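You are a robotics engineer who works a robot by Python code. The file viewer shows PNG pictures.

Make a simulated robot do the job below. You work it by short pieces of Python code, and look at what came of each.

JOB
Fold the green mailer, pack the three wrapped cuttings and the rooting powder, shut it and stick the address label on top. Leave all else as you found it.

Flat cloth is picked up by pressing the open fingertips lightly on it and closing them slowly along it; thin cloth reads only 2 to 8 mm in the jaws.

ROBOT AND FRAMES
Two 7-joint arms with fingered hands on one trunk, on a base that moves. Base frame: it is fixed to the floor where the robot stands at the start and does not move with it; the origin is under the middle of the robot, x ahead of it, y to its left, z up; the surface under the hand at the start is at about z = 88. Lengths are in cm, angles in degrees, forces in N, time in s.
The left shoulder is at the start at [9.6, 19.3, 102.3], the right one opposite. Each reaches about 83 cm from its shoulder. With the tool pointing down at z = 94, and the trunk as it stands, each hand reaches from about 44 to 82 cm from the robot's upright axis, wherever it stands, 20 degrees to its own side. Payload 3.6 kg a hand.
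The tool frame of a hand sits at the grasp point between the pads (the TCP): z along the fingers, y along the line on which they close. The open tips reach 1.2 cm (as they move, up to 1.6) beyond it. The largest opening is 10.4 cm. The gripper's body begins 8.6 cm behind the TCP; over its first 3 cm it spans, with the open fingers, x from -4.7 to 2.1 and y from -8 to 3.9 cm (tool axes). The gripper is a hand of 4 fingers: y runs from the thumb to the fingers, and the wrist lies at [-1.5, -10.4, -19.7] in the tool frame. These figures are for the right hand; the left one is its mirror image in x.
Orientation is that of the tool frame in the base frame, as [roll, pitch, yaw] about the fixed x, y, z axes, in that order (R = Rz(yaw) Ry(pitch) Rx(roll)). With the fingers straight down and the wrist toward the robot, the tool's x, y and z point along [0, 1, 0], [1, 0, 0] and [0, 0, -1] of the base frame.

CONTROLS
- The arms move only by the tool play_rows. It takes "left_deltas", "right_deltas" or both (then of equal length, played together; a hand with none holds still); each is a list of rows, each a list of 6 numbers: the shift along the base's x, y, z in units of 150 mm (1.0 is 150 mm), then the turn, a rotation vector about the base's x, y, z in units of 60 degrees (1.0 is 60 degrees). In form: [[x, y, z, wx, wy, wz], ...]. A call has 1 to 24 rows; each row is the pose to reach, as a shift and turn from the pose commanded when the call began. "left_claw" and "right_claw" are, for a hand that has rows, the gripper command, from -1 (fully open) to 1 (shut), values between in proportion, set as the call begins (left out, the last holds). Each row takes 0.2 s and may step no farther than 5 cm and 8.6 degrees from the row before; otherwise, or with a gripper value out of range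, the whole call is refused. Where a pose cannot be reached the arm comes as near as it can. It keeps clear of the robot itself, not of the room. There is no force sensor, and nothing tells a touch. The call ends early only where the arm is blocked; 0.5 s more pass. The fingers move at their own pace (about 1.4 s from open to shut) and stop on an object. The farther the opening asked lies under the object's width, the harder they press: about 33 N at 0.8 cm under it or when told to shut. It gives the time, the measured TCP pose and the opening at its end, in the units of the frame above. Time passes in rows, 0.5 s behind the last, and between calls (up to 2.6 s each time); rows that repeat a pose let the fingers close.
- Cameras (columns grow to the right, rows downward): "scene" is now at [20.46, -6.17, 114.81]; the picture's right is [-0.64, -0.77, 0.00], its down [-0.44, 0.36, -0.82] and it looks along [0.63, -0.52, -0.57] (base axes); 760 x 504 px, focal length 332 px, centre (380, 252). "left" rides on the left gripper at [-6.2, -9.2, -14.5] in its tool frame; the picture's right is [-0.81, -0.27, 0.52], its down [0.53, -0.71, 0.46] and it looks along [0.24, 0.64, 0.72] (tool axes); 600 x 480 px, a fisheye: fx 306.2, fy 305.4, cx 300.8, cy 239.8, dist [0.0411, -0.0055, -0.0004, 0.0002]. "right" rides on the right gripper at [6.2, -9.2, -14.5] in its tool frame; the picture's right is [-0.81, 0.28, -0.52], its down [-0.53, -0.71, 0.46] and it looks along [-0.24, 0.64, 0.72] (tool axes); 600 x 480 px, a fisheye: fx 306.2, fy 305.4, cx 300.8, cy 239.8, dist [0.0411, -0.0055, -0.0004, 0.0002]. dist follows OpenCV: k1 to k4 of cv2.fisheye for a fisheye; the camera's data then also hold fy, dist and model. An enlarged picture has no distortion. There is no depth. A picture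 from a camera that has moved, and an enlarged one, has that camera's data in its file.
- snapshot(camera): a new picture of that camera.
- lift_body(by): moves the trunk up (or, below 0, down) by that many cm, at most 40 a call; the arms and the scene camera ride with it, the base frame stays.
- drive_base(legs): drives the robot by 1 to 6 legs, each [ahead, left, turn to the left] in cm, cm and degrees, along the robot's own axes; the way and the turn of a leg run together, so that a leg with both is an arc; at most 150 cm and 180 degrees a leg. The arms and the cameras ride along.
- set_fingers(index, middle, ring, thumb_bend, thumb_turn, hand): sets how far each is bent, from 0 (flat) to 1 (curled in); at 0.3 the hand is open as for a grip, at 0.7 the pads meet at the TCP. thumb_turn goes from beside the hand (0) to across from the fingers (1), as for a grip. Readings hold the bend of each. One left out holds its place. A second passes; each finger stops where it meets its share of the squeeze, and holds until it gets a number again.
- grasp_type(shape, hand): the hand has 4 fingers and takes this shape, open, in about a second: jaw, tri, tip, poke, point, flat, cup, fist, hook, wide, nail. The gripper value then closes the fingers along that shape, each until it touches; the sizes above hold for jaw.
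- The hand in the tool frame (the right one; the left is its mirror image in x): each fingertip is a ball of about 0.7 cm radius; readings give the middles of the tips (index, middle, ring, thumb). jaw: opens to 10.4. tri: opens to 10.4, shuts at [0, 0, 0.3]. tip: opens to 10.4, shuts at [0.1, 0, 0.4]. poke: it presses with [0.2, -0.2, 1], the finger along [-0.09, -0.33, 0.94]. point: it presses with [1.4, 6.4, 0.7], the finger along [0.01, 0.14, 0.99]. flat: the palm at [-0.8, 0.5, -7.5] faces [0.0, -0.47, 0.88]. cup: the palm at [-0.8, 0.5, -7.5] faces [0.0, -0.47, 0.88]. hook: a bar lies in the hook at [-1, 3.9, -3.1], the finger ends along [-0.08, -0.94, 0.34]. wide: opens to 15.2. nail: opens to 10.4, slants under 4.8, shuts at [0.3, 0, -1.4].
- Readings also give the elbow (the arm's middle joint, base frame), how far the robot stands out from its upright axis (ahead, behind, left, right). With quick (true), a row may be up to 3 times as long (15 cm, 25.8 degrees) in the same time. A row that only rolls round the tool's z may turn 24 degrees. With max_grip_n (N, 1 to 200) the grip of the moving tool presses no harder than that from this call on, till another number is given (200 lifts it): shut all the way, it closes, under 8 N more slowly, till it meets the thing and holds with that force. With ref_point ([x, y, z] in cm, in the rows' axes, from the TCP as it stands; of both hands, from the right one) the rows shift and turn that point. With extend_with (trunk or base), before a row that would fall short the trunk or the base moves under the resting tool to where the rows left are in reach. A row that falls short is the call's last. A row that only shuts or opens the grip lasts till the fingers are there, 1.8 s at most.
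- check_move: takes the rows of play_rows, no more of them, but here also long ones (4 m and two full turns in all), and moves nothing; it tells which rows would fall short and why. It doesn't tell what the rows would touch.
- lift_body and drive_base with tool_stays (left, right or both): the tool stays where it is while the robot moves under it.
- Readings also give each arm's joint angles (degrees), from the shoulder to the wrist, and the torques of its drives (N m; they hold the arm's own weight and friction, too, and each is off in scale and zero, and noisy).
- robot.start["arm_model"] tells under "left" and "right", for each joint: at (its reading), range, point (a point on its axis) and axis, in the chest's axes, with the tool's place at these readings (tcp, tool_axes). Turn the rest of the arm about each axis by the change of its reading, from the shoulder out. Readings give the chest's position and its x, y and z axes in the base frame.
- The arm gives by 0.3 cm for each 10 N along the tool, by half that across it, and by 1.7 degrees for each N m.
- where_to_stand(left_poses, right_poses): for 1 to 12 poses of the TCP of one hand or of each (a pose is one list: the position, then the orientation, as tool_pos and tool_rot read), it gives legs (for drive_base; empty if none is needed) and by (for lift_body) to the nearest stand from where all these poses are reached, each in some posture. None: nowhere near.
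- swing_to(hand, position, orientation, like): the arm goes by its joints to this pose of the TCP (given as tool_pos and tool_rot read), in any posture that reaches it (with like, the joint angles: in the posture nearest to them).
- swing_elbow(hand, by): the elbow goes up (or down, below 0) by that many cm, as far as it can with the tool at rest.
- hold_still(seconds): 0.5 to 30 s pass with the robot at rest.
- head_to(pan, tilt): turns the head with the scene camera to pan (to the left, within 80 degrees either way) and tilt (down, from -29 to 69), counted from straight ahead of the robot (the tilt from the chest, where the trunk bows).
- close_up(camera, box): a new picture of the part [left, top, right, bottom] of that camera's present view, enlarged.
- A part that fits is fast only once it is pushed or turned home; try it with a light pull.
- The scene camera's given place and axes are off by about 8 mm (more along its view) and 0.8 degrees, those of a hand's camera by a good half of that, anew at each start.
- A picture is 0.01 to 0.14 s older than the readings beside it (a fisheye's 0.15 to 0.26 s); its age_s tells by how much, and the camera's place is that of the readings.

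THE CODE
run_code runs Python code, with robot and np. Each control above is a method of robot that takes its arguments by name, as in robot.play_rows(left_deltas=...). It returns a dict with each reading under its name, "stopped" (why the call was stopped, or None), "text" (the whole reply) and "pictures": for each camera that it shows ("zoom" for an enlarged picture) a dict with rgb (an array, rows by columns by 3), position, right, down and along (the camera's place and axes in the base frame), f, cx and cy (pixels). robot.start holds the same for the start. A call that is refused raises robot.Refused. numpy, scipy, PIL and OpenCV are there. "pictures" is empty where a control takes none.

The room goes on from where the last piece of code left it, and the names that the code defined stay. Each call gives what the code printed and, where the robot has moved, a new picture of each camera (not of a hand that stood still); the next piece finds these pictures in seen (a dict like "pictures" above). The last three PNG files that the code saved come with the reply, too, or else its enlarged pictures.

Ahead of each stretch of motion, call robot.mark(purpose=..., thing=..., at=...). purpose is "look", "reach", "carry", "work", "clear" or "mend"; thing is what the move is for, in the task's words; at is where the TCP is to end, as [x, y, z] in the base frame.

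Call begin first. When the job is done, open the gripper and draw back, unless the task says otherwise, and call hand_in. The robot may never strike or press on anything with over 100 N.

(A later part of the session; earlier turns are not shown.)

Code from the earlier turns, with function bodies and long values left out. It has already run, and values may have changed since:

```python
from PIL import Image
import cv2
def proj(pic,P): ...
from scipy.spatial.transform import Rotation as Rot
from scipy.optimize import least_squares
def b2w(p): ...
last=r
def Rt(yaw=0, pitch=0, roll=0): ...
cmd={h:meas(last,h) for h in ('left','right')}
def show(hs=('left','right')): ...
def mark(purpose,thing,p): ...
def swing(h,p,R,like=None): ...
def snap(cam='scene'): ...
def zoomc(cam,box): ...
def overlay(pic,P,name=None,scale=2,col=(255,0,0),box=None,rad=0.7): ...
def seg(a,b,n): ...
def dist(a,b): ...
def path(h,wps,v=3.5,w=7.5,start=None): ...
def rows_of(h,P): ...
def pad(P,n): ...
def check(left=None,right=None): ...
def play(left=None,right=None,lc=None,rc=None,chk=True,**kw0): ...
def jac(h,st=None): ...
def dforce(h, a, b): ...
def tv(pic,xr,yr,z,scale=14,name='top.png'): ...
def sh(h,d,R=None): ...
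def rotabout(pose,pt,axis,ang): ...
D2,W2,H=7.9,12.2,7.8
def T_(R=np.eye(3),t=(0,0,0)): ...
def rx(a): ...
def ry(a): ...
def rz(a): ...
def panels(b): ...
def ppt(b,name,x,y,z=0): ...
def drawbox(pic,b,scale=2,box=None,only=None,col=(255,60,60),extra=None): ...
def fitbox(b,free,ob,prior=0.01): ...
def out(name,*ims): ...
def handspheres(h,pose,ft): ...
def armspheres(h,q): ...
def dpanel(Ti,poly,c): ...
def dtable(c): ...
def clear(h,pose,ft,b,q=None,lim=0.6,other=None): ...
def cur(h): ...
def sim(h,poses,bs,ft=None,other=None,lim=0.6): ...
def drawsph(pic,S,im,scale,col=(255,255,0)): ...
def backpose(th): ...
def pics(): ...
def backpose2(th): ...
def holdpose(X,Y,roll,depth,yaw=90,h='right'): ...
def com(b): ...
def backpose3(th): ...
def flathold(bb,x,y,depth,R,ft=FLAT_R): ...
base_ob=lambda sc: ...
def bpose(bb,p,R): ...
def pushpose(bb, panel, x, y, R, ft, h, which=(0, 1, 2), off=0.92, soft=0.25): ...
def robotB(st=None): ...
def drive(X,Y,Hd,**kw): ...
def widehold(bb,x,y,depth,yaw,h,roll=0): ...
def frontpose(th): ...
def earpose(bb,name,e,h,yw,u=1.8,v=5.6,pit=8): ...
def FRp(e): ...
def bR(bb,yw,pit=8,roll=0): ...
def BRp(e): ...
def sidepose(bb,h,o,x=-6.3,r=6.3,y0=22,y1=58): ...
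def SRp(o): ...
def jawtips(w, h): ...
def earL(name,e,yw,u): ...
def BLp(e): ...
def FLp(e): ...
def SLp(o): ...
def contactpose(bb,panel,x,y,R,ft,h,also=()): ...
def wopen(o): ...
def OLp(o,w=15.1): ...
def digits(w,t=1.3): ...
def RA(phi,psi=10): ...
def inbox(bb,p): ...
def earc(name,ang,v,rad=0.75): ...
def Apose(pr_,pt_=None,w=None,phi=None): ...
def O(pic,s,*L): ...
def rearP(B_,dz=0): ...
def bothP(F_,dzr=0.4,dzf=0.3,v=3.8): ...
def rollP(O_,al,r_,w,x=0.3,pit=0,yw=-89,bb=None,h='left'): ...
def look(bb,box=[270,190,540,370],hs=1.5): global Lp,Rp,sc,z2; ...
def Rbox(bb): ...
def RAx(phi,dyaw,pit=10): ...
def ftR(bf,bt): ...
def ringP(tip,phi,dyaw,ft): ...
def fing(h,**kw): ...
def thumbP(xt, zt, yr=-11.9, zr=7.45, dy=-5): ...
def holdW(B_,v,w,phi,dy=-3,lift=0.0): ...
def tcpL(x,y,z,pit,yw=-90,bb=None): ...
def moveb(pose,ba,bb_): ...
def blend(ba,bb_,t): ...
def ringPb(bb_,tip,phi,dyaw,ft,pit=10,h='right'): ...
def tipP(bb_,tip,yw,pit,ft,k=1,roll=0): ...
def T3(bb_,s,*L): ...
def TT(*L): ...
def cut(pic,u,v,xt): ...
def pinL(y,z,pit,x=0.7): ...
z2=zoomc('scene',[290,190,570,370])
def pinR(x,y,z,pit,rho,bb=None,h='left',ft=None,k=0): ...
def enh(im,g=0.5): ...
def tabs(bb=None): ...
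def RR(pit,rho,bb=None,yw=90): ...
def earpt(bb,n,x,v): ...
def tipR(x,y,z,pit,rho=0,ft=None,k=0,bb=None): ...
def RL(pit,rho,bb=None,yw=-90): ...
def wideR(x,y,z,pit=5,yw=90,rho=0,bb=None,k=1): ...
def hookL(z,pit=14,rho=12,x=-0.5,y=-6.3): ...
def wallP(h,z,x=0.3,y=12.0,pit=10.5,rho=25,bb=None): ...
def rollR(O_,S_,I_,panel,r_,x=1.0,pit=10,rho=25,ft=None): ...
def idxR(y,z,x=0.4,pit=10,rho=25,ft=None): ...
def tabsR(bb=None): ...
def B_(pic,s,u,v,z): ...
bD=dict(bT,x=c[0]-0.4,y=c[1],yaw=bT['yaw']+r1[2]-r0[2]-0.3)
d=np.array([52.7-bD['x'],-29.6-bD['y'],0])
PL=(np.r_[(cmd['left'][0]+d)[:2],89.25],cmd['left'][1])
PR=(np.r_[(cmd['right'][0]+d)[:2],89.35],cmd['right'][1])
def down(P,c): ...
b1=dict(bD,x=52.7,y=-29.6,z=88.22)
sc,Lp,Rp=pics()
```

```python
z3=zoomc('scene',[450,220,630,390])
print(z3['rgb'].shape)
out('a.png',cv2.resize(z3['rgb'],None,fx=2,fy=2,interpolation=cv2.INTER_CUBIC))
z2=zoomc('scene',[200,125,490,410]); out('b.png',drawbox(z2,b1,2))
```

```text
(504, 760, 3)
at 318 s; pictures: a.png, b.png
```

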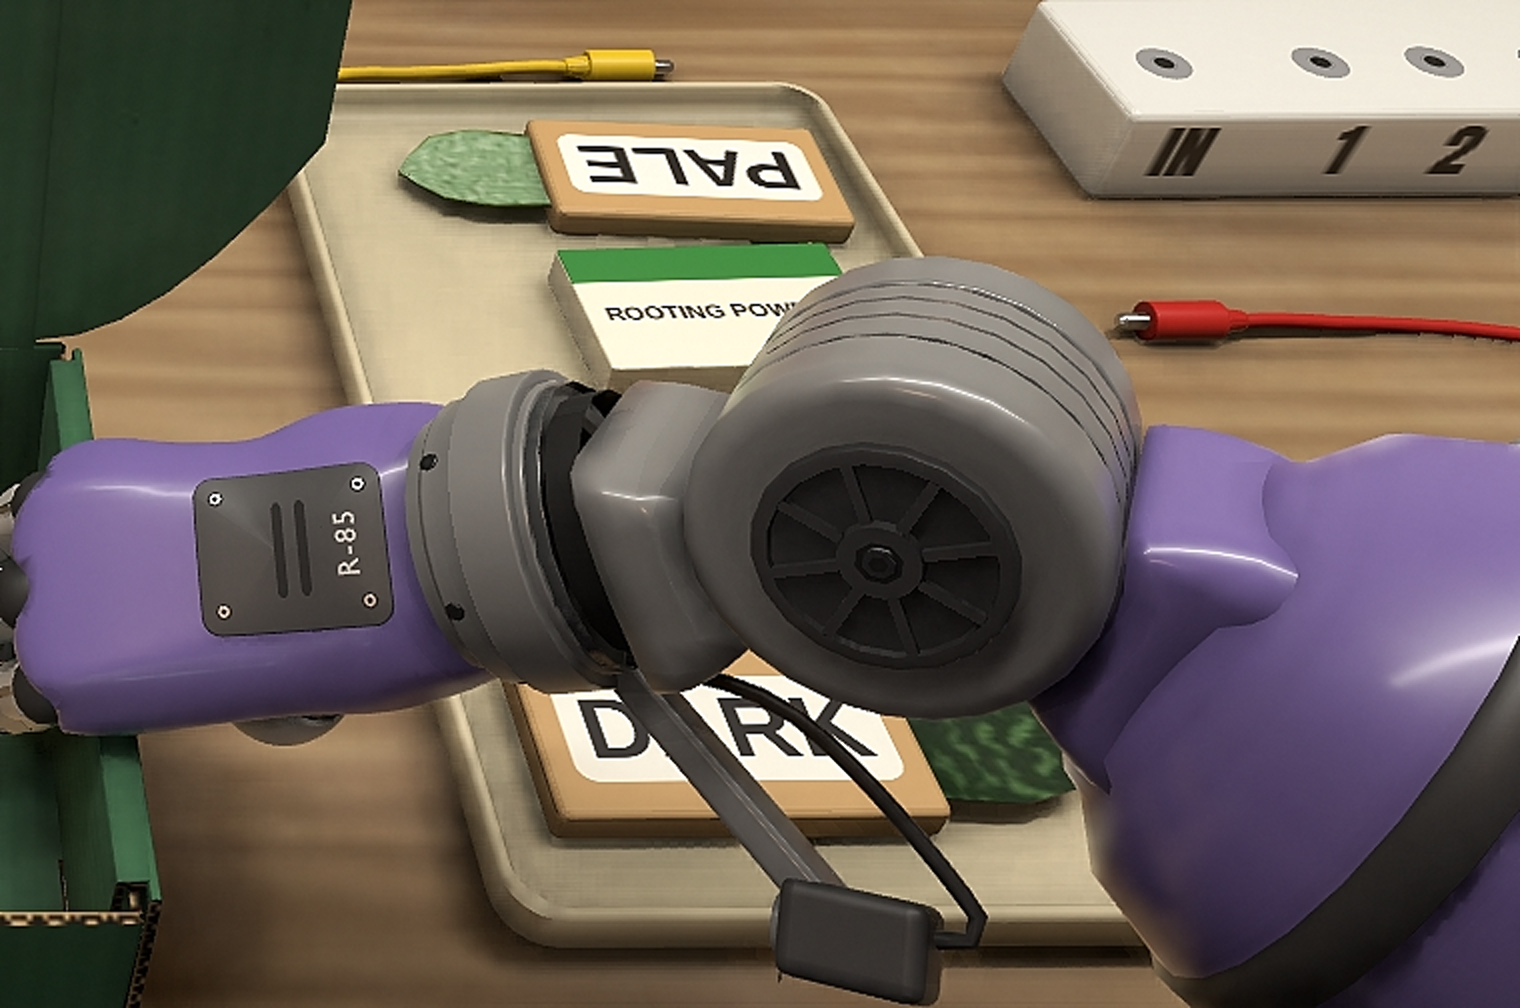

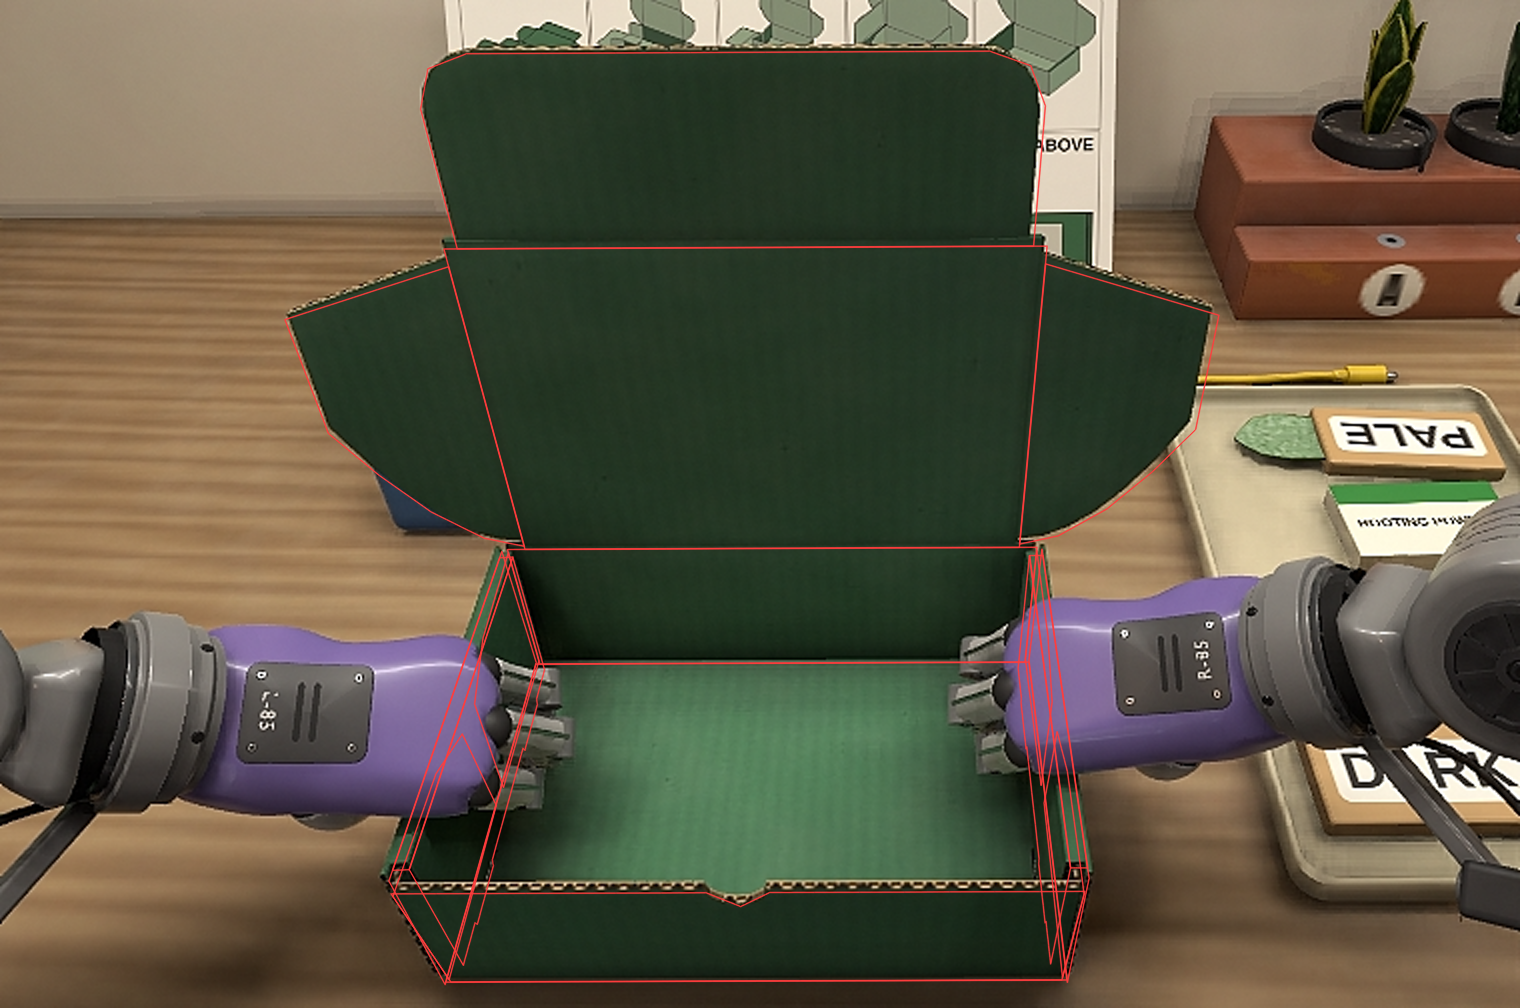

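```python
ob=O(z2,2,('tuck',0,10.7,453,246),('tuck',0,-10.7,1033,243),('lid',0,11.2,521,546),('lid',0,-11.2,1019,544),('DL',12.3,6.9,288,317),('DR',12.3,-6.9,1211,310),('F',-H,12,388,884),('F',-H,-12,1084,882),('F',-H+1.1,0,737,900),('base',-7.9,12,446,980),('base',-7.9,-12,1064,978))
b1=fitbox(b1,['x','y','yaw','lid','F'],ob)
for n,z,L in (('PALE',89.7,[(526,120),(808,129),(855,215),(555,207)]),('POW',90.2,[(556,250),(823,243),(610,372)]),('DARK',89.7,[(556,818),(950,815),(512,690)]),('PALEbot',88.35,[(853,241),(556,232)]),('DARKbot',88.35,[(558,838),(945,833)]),('leaf',89.0,[(399,176),(1072,785)]),('rim',89.6,[(545,915),(1100,915),(310,85),(790,86),(470,840)])):
    print(n,[B_(z3,2,u,v,z).tolist() for u,v in L])
```

```text
{'x': 52.75, 'y': -29.53, 'yaw': -0.16, 'lid': -0.6, 'F': 87.65} res [0.8 0.9 0.7 0.8 1.2 1.2 0.9 0.9 0.5 0.7 1.4]
PALE [[78.5, -60.5, 89.7], [77.9, -70.4, 89.7], [73.3, -70.2, 89.7], [73.8, -60.1, 89.7]]
POW [[71.1, -59.3, 90.2], [71.4, -68.1, 90.2], [65.5, -59.3, 90.2]]
DARK [[50.6, -53.4, 89.7], [50.6, -63.3, 89.7], [54.4, -53.3, 89.7]]
PALEbot [[73.5, -70.6, 88.4], [74.0, -60.6, 88.4]]
DARKbot [[50.8, -53.8, 88.4], [50.9, -63.8, 88.4]]
leaf [[76.3, -55.5, 89.0], [51.8, -67.3, 89.0]]
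rim [[48.0, -52.4, 89.6], [47.9, -65.8, 89.6], [80.8, -53.2, 89.6], [80.6, -70.8, 89.6], [50.0, -51.1, 89.6]]
at 318 s; pictures: none, as the robot has not moved
```

```python
cw=lambda w: 1-2*w/15.2
def upz(h,d,P=None):
    P=cmd[h] if P is None else P
    return (P[0]-P[1][:,2]*d,P[1])
pR1=(cmd['right'][0]+np.array([-3.2,-0.3,9.3]),cmd['right'][1])
pL1=(cmd['left'][0]+np.array([-2.2,0.3,9.5]),cmd['left'][1])
pR2=(np.array([51.5,-50,100.]),Rt(45,5,0))
pR3=(np.array([53.0,-58.2,95.]),Rt(0,3,0))
PR=path('right',[pR1,pR2,pR3])
sim('right',PR,[b1]*len(PR),jawtips(5,'right'),lim=1.5)
pL2=(np.array([48.5,-14,103.]),RL(9,25))
PL=path('left',[pL1,pL2])
sim('left',PL,[b1]*len(PL),jawtips(5,'left'),lim=1.5)
print(check(PL,PR))
for P in [(np.array([53.0,-58.2,89.6]),Rt(0,3,0)),(np.array([75.9,-64.3,89.6]),Rt(-3,5,0)),(np.array([68.4,-63.8,89.8]),Rt(0,5,0)),(ppt(b1,'base',0.8,1.2,1.3),Rt(0,3,0)),(ppt(b1,'base',0.3,1.2,12),Rt(0,3,0))]:
    sim('right',[P],[b1],jawtips(6.5,'right'),lim=2.5)
```

```text
0 [ 53.6 -41.8  92.4] e0.0 [ 60  50 -50 117  73 -48 -54] ['OR:f0_0 1.4in', 'SR:f0_0 0.9out', 'IR:f0_0 1.1out']
1 [ 52.5 -41.9  95.6] e0.0 [ 62  52 -49 122  73 -51 -49] []
2 [ 51.4 -42.   98.6] e0.0 [ 65  54 -47 126  75 -53 -45] []
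3 [ 51.4 -43.   98.8] e0.0 [ 65  55 -46 127  73 -54 -37] []
4 [ 51.5 -44.   99. ] e0.0 [ 65  56 -45 128  72 -55 -30] []
5 [ 51.5 -45.   99.2] e0.0 [ 65  57 -44 128  71 -56 -23] []
6 [ 51.5 -46.   99.3] e0.0 [ 65  58 -43 128  70 -58 -15] []
7 [ 51.5 -47.   99.5] e0.0 [ 65  59 -43 128  69 -59  -9] []
8 [ 51.5 -48.   99.7] e0.0 [ 66  60 -43 128  69 -61  -2] []
9 [ 51.5 -49.   99.8] e0.0 [ 67  61 -42 127  69 -62   4] []
10 [ 51.5 -50.  100. ] e0.0 [ 68  62 -43 127  70 -64  10] []
11 [ 51.7 -51.2  99.3] e0.0 [ 66  64 -43 128  65 -64  17] []
12 [ 51.9 -52.3  98.6] e0.0 [ 65  65 -44 129  60 -64  25] []
13 [ 52.1 -53.5  97.9] e0.0 [ 64  66 -44 130  55 -65  32] []
14 [ 52.4 -54.7  97.1] e0.0 [ 63  67 -45 131  50 -66  39] []
15 [ 52.6 -55.9  96.4] e0.0 [ 62  67 -46 131  46 -69  46] []
16 [ 52.8 -57.   95.7] e0.0 [ 62  67 -47 131  42 -71  53] []
17 [ 53.  -58.2  95. ] e0.0 [ 63  67 -49 130  38 -74  59] []
0 [ 52.3 -17.6  92.4] e0.0 [ 36  55 -20 118  84 -55 -71] ['OL:palm 1.4in', 'SL:f0_0 1.1out', 'IL:f0_0 1.2out']
1 [ 51.6 -17.5  95.6] e0.0 [ 38  58 -18 122  86 -57 -66] []
2 [ 50.9 -17.4  98.8] e0.0 [ 40  61 -16 125  88 -59 -62] []
3 [ 49.7 -15.7 100.9] e0.0 [ 39  65 -12 125  96 -62 -64] []
4 [ 48.5 -14.  103. ] e0.0 [ 38  68  -7 124 104 -65 -66] []
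True
0 [ 53.  -58.2  89.6] e0.0 [ 35  49 -21 126  26 -78  41] ['TABLE:th_100 0.3']
0 [ 75.9 -64.3  89.6] e0.0 [ 74  33 -38  64  36 -57  19] ['TABLE:th_100 0.1']
0 [ 68.4 -63.8  89.8] e0.0 [ 59  41 -29  88  35 -65  23] ['TABLE:th_100 0.3']
0 [ 53.6 -28.3  89.5] e0.0 [ 50  -1 -49 107 -11 -99  47] ['base:th_100 -0.0in', 'B:f1_50 1.0in', 'lid:f1_25 2.3in', 'TABLE:th_100 0.2']
0 [ 53.1 -28.3 100.2] e0.0 [ 104   14  -85  113   42 -100   93] ['lid:f1_50 2.0in']
at 318 s; pictures: scene
```

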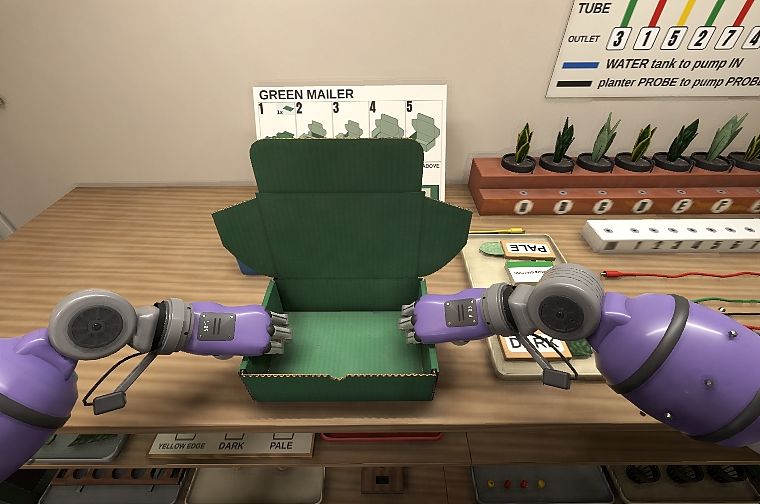

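```python
mark('clear','side walls of the green mailer',pR1[0])
play([cmd['left']],[cmd['right']],lc=cw(5.5),rc=cw(5.5))
show()
if min(last['left_grip_width'],last['right_grip_width'])>3.5:
    pR1b=(np.array([51.3,-44.0,99.6]),RR(8,24,yw=80))
    play(path('left',[pL1,pL2],v=3.2),path('right',[pR1,pR1b],v=3.2))
    show()
look(b1,[220,250,470,415])
out('a.png',cv2.resize(z2['rgb'],None,fx=2,fy=2,interpolation=cv2.INTER_CUBIC))
```

```text
left tcp [ 53.14 -17.84  89.68] dev [ 0.08 -0.12  0.43] rot dev [-0.19  0.19  0.3 ] w 5.54 bend [0.49, 0.49, 0.49, 0.49, 1.0]
   tips [[52.8, -21.3, 89.6], [54.2, -21.2, 90.4], [55.4, -21.1, 91.4], [53.5, -14.3, 89.0]]
   q [36.2, 52.4, -21.9, 113.9, 82.7, -54.2, -73.8] tau [5.89, 7.3, 3.46, 2.36, -0.18, -0.43, -0.17] elbow [ 19.77   8.58 103.18]
right tcp [ 54.57 -41.6   89.9 ] dev [-0.07  0.08  0.55] rot dev [ 0.44  0.5  -0.26] w 5.45 bend [0.49, 0.49, 0.49, 0.5, 1.0]
   tips [[53.9, -38.1, 89.7], [55.5, -38.1, 90.6], [56.8, -38.1, 91.7], [55.0, -45.2, 89.2]]
   q [59.3, 48.2, -51.3, 112.5, 73.7, -45.7, -58.0] tau [7.09, 4.97, 3.07, 1.84, -0.28, -0.63, -0.27] elbow [ 26.85 -75.78 104.44]
left tcp [ 48.42 -13.98 103.16] dev [-0.08  0.02  0.16] rot dev [ 0.27 -0.1   0.09] w 5.54 bend [0.49, 0.49, 0.49, 0.48, 1.0]
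   tips [[47.9, -17.4, 103.0], [49.4, -17.4, 103.8], [50.6, -17.4, 104.7], [48.7, -10.5, 102.4]]
   q [38.9, 67.8, -6.9, 124.3, 103.3, -65.6, -65.8] tau [8.3, 8.96, 6.32, 1.73, 0.41, 0.56, -0.13] elbow [ 18.73  13.21 111.04]
right tcp [ 51.21 -43.9   99.73] dev [-0.09  0.1   0.13] rot dev [-0.02  0.02  0.38] w 5.45 bend [0.49, 0.49, 0.49, 0.5, 1.0]
   tips [[51.1, -40.3, 99.8], [52.7, -40.7, 100.5], [54.1, -40.9, 101.5], [51.0, -47.5, 98.8]]
   q [62.6, 57.5, -42.6, 128.6, 73.9, -52.7, -33.3] tau [10.78, 4.99, 7.09, 2.54, 0.18, 0.76, 0.07] elbow [ 25.96 -79.06 108.55]
at 322 s; pictures: scene, right, left, b.png, a.png
```

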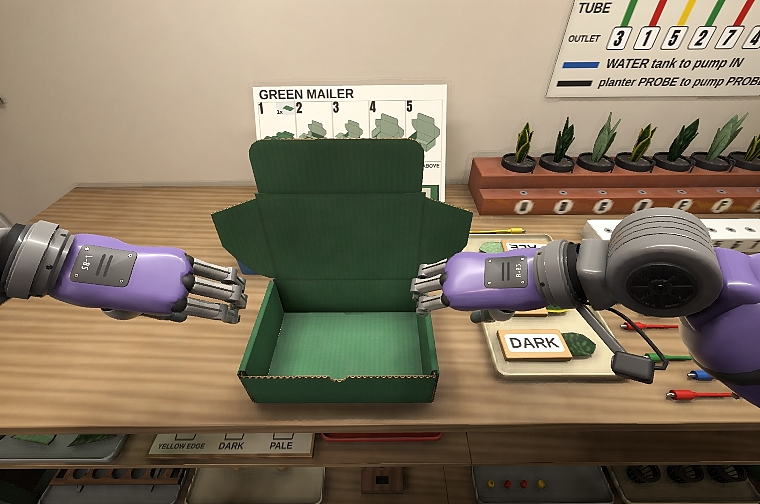

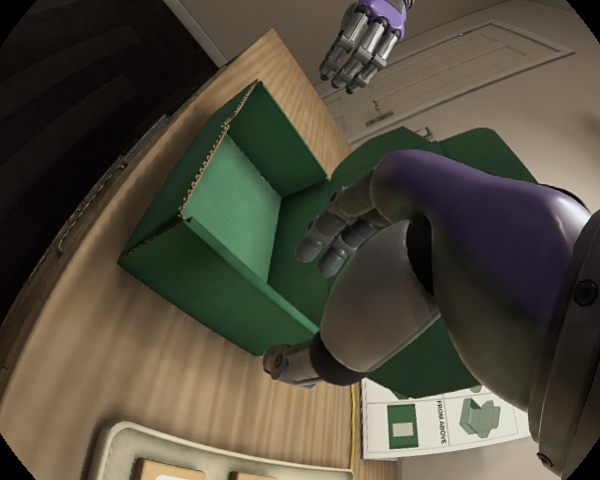

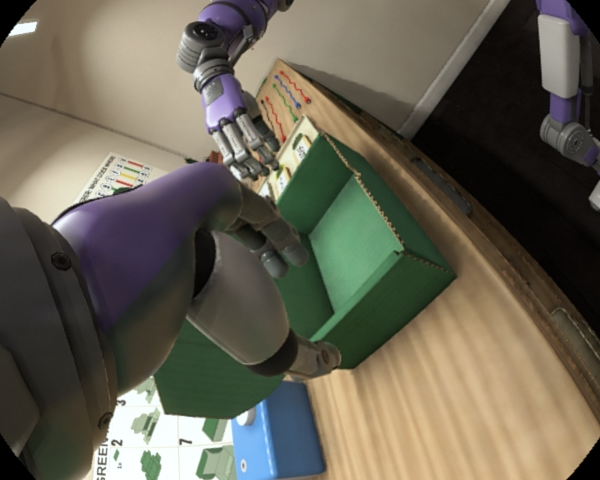

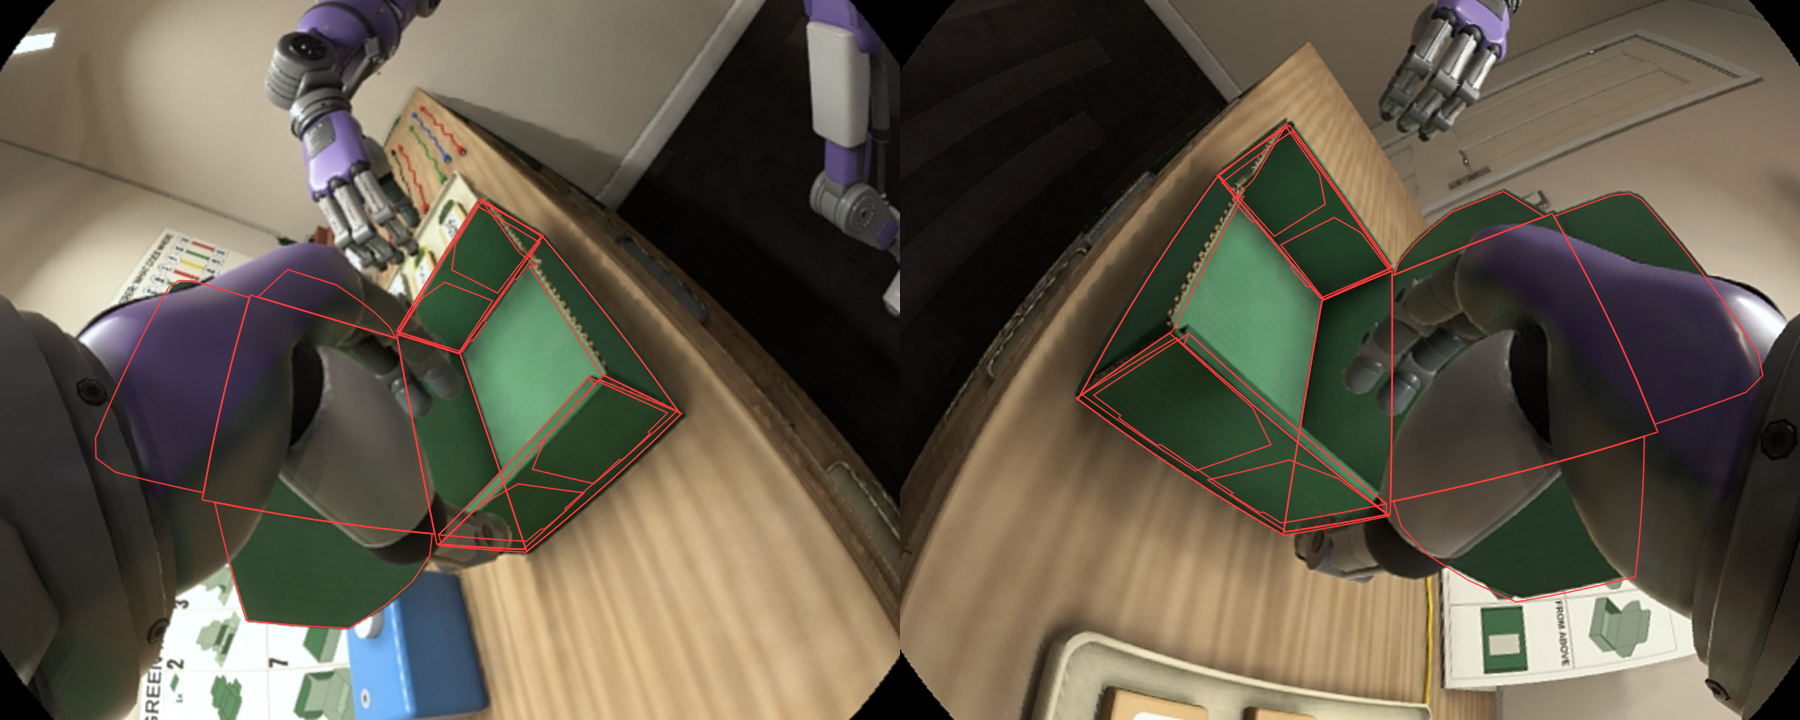

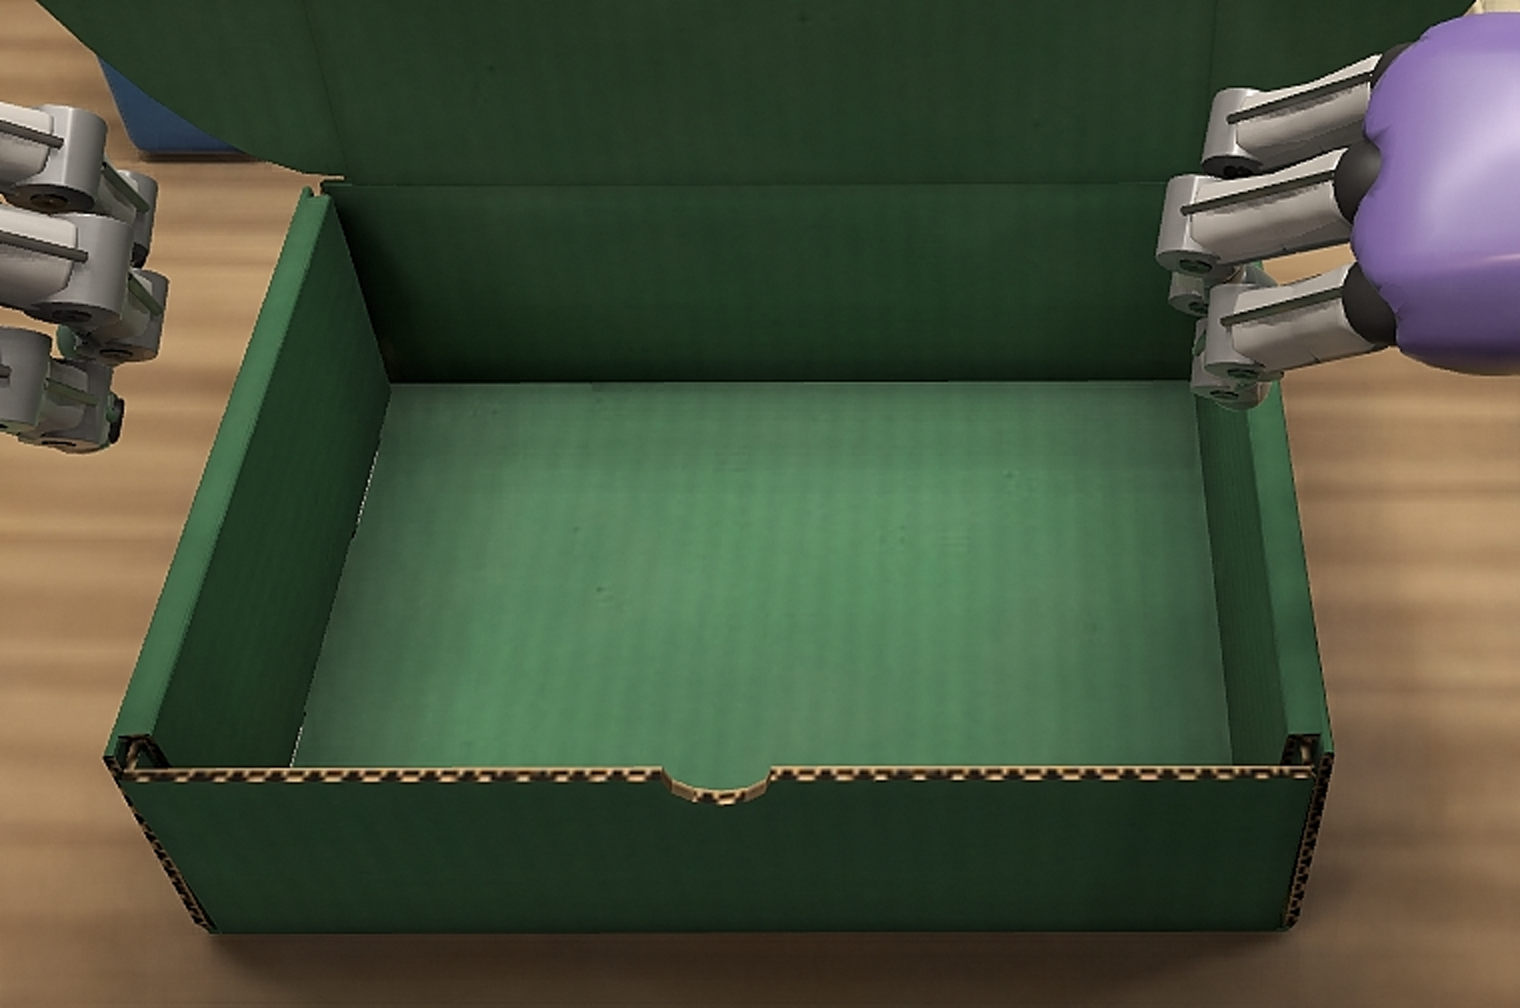

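```python
def zat(cam,pic,p,hw=25):
    u,v=proj(pic,b2w(np.array(p,float)))[0]; Hh,Ww=pic['rgb'].shape[:2]
    return zoomc(cam,[int(max(0,u-hw)),int(max(0,v-hw*.75)),int(min(Ww,u+hw)),int(min(Hh,v+hw*.75))])
za=zat('left',Lp,ppt(b1,'base',0,-11.4,0.5),60); zb=zat('right',Rp,ppt(b1,'base',0,11.4,0.5),60)
out('a.png',cv2.resize(enh(za['rgb']),None,fx=1.5,fy=1.5),cv2.resize(enh(zb['rgb']),None,fx=1.5,fy=1.5))
z3=zoomc('scene',[470,290,620,390]); out('b.png',cv2.resize(z3['rgb'],None,fx=2,fy=2,interpolation=cv2.INTER_CUBIC))
```

```text
at 322 s; pictures: a.png, b.png
```

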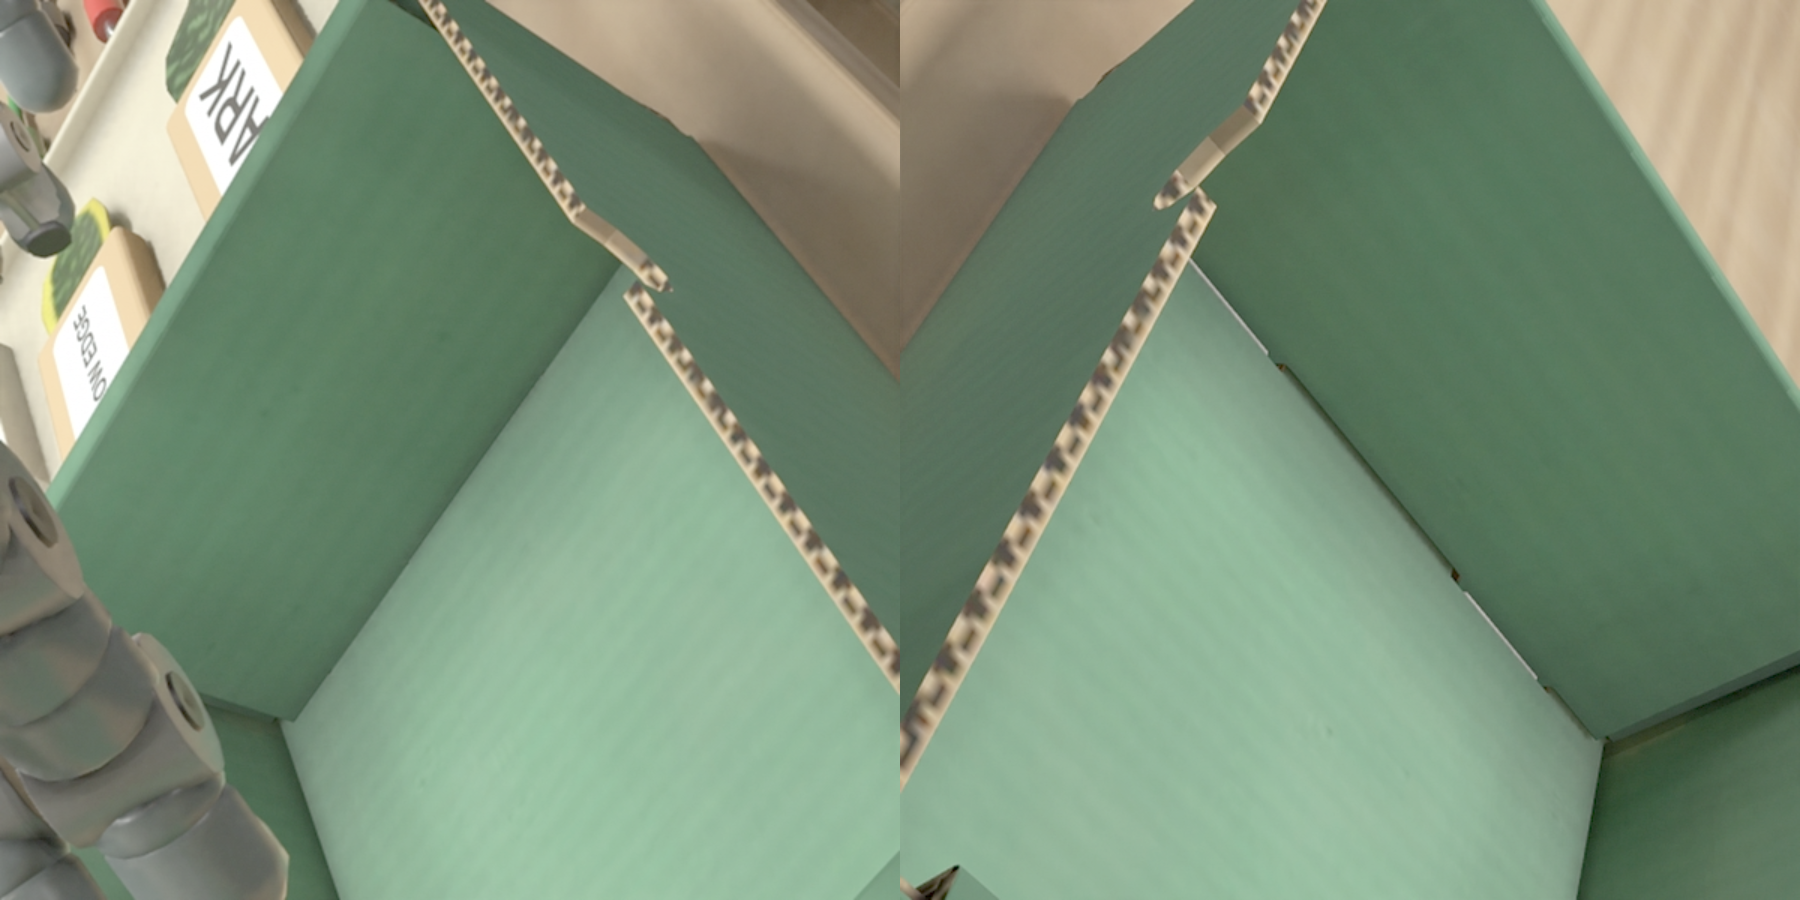

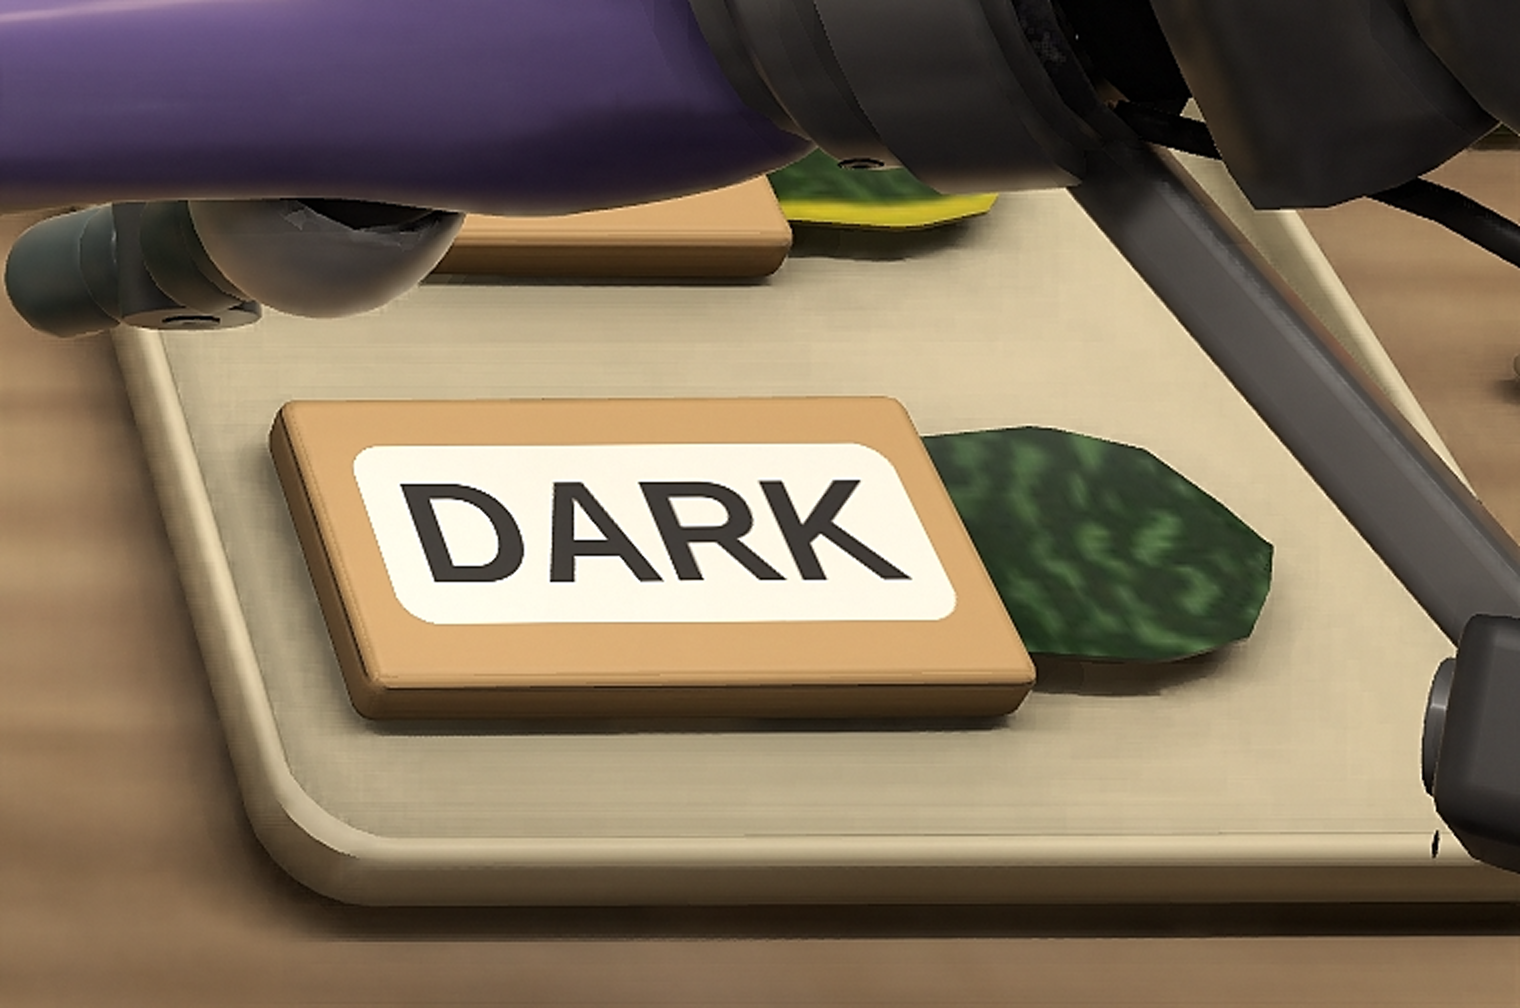

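```python
za=zat('left',Lp,ppt(b1,'base',4.2,-11.4,0.2),22); zb=zat('right',Rp,ppt(b1,'base',4.2,11.4,0.2),22)
out('a.png',cv2.resize(enh(za['rgb']),None,fx=1.5,fy=1.5),cv2.resize(enh(zb['rgb']),None,fx=1.5,fy=1.5))
zc=zat('scene',sc,ppt(b1,'base',2,11.4,0.2),32); zd=zat('scene',sc,ppt(b1,'base',2,-11.4,0.2),32)
out('b.png',cv2.resize(enh(zc['rgb']),None,fx=1.3,fy=1.3),cv2.resize(enh(zd['rgb']),None,fx=1.3,fy=1.3))
ze=zat('scene',sc,ppt(b1,'base',-7.6,11.8,7.5),16); zf=zat('scene',sc,ppt(b1,'base',-7.6,-11.8,7.5),16)
out('c.png',cv2.resize(enh(ze['rgb']),None,fx=1.3,fy=1.3),cv2.resize(enh(zf['rgb']),None,fx=1.3,fy=1.3))
```

```text
at 322 s; pictures: a.png, b.png, c.png
```

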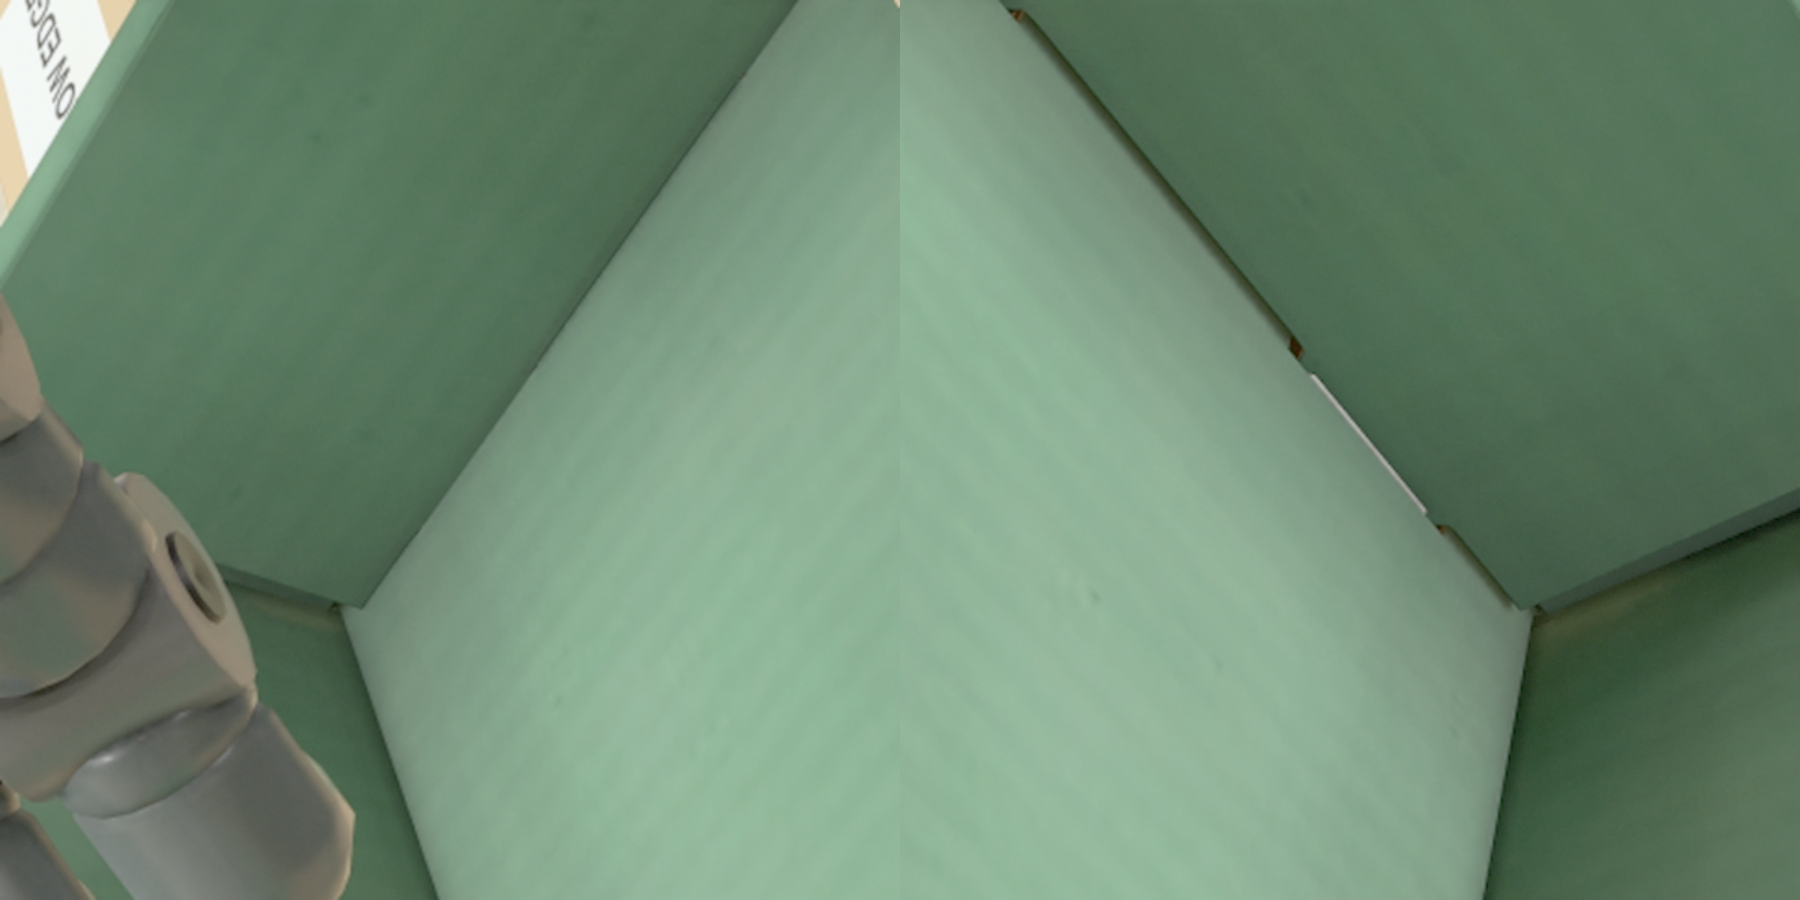

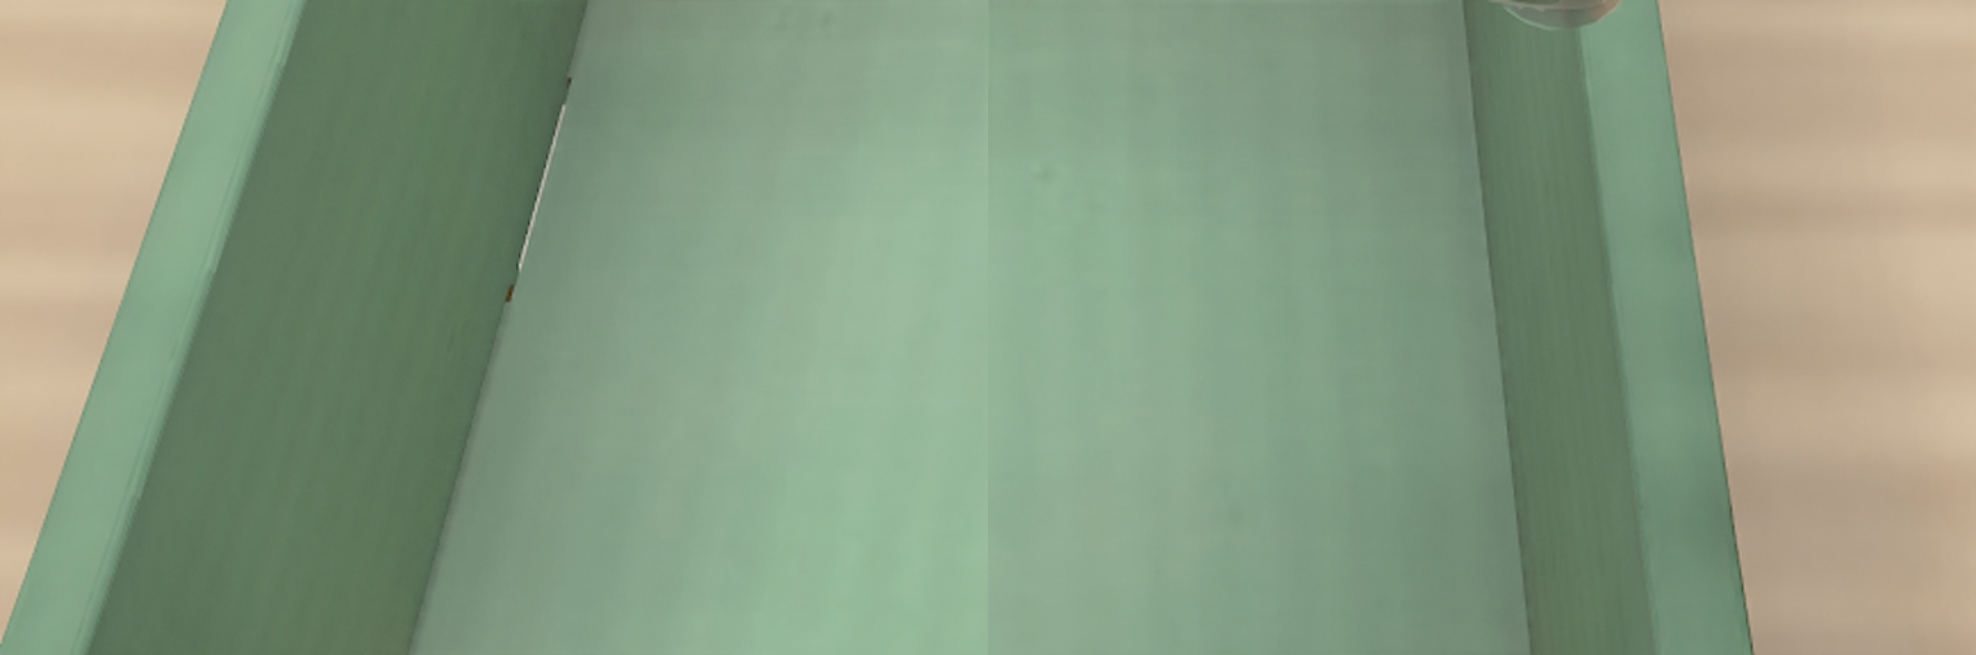

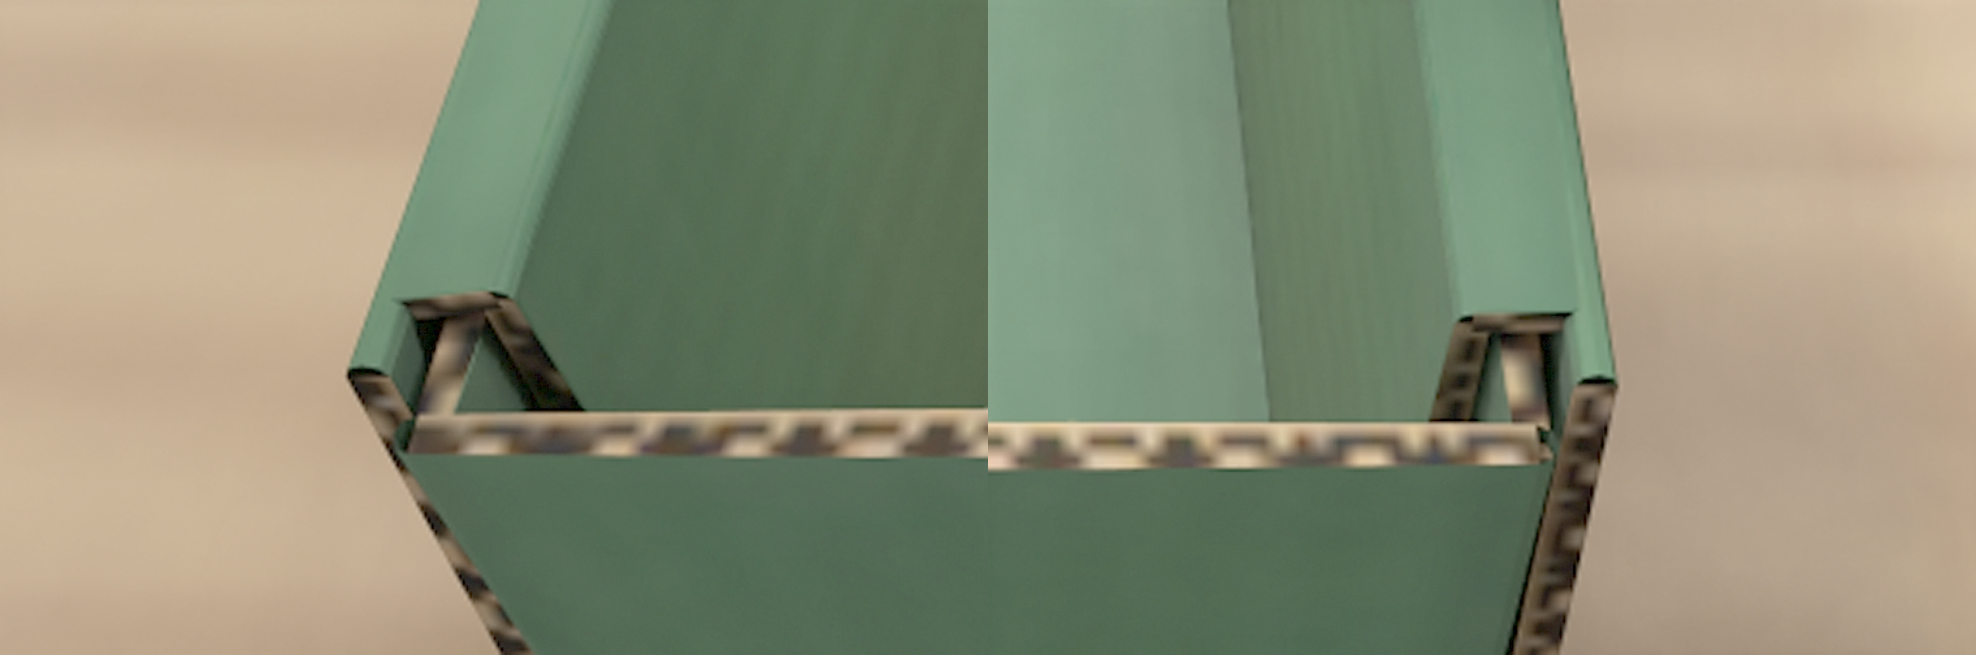

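```python
for nm,R,f in (('L',pL1[1],RL),('R',pR1[1],RR)):
    s=least_squares(lambda v: Rot.from_matrix(f(v[0],v[1],yw=v[2])@R.T).as_rotvec(),[9,29,-90 if nm=='L' else 90]); print(nm,s.x)
for pit,rho in ((9,29),(10.5,25),(9,33),(6,33)):
    P=wallP('left',1.7,x=2.0,y=12.05,pit=pit,rho=rho); print(pit,rho); sim('left',[P],[b1],jawtips(0.8,'left'),lim=0.7)
```

```text
L [  7.42  29.04 -87.15]
R [ 9.18 29.1  90.32]
9 29
0 [ 54.8 -17.5  89.9] e0.0 [ 41  50 -23 109  87 -58 -80] ['base:f0_100 0.5in', 'FL:palm -0.4out', 'BL:th_100 0.3out', 'OL:palm -1.1out', 'SL:palm -1.3out', 'IL:palm -0.7in', 'TABLE:th_100 0.7']
10.5 25
0 [ 54.8 -17.5  89.9] e0.0 [ 43  49 -24 105  90 -62 -80] ['base:f0_100 0.6in', 'FL:palm 0.1out', 'BL:th_100 0.2out', 'OL:palm -0.8out', 'SL:palm -0.9out', 'IL:f0_0 -0.7out', 'TABLE:th_100 0.7']
9 33
0 [ 54.8 -17.5  89.9] e0.0 [ 38  51 -22 110  86 -55 -83] ['base:f0_100 0.5in', 'FL:palm -0.9out', 'BL:th_100 0.3out', 'OL:palm -1.4out', 'SL:palm -1.5out', 'IL:palm -0.9in', 'TABLE:f0_100 0.7']
6 33
0 [ 54.8 -17.5  89.9] e0.0 [ 38  51 -23 112  80 -55 -78] ['base:f0_100 0.4in', 'FL:palm -1.0out', 'BL:f0_100 0.3in', 'OL:palm -1.4in', 'SL:palm -1.7out', 'IL:palm -1.3in', 'TABLE:f0_100 0.7']
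at 322 s; pictures: none, as the robot has not moved
```

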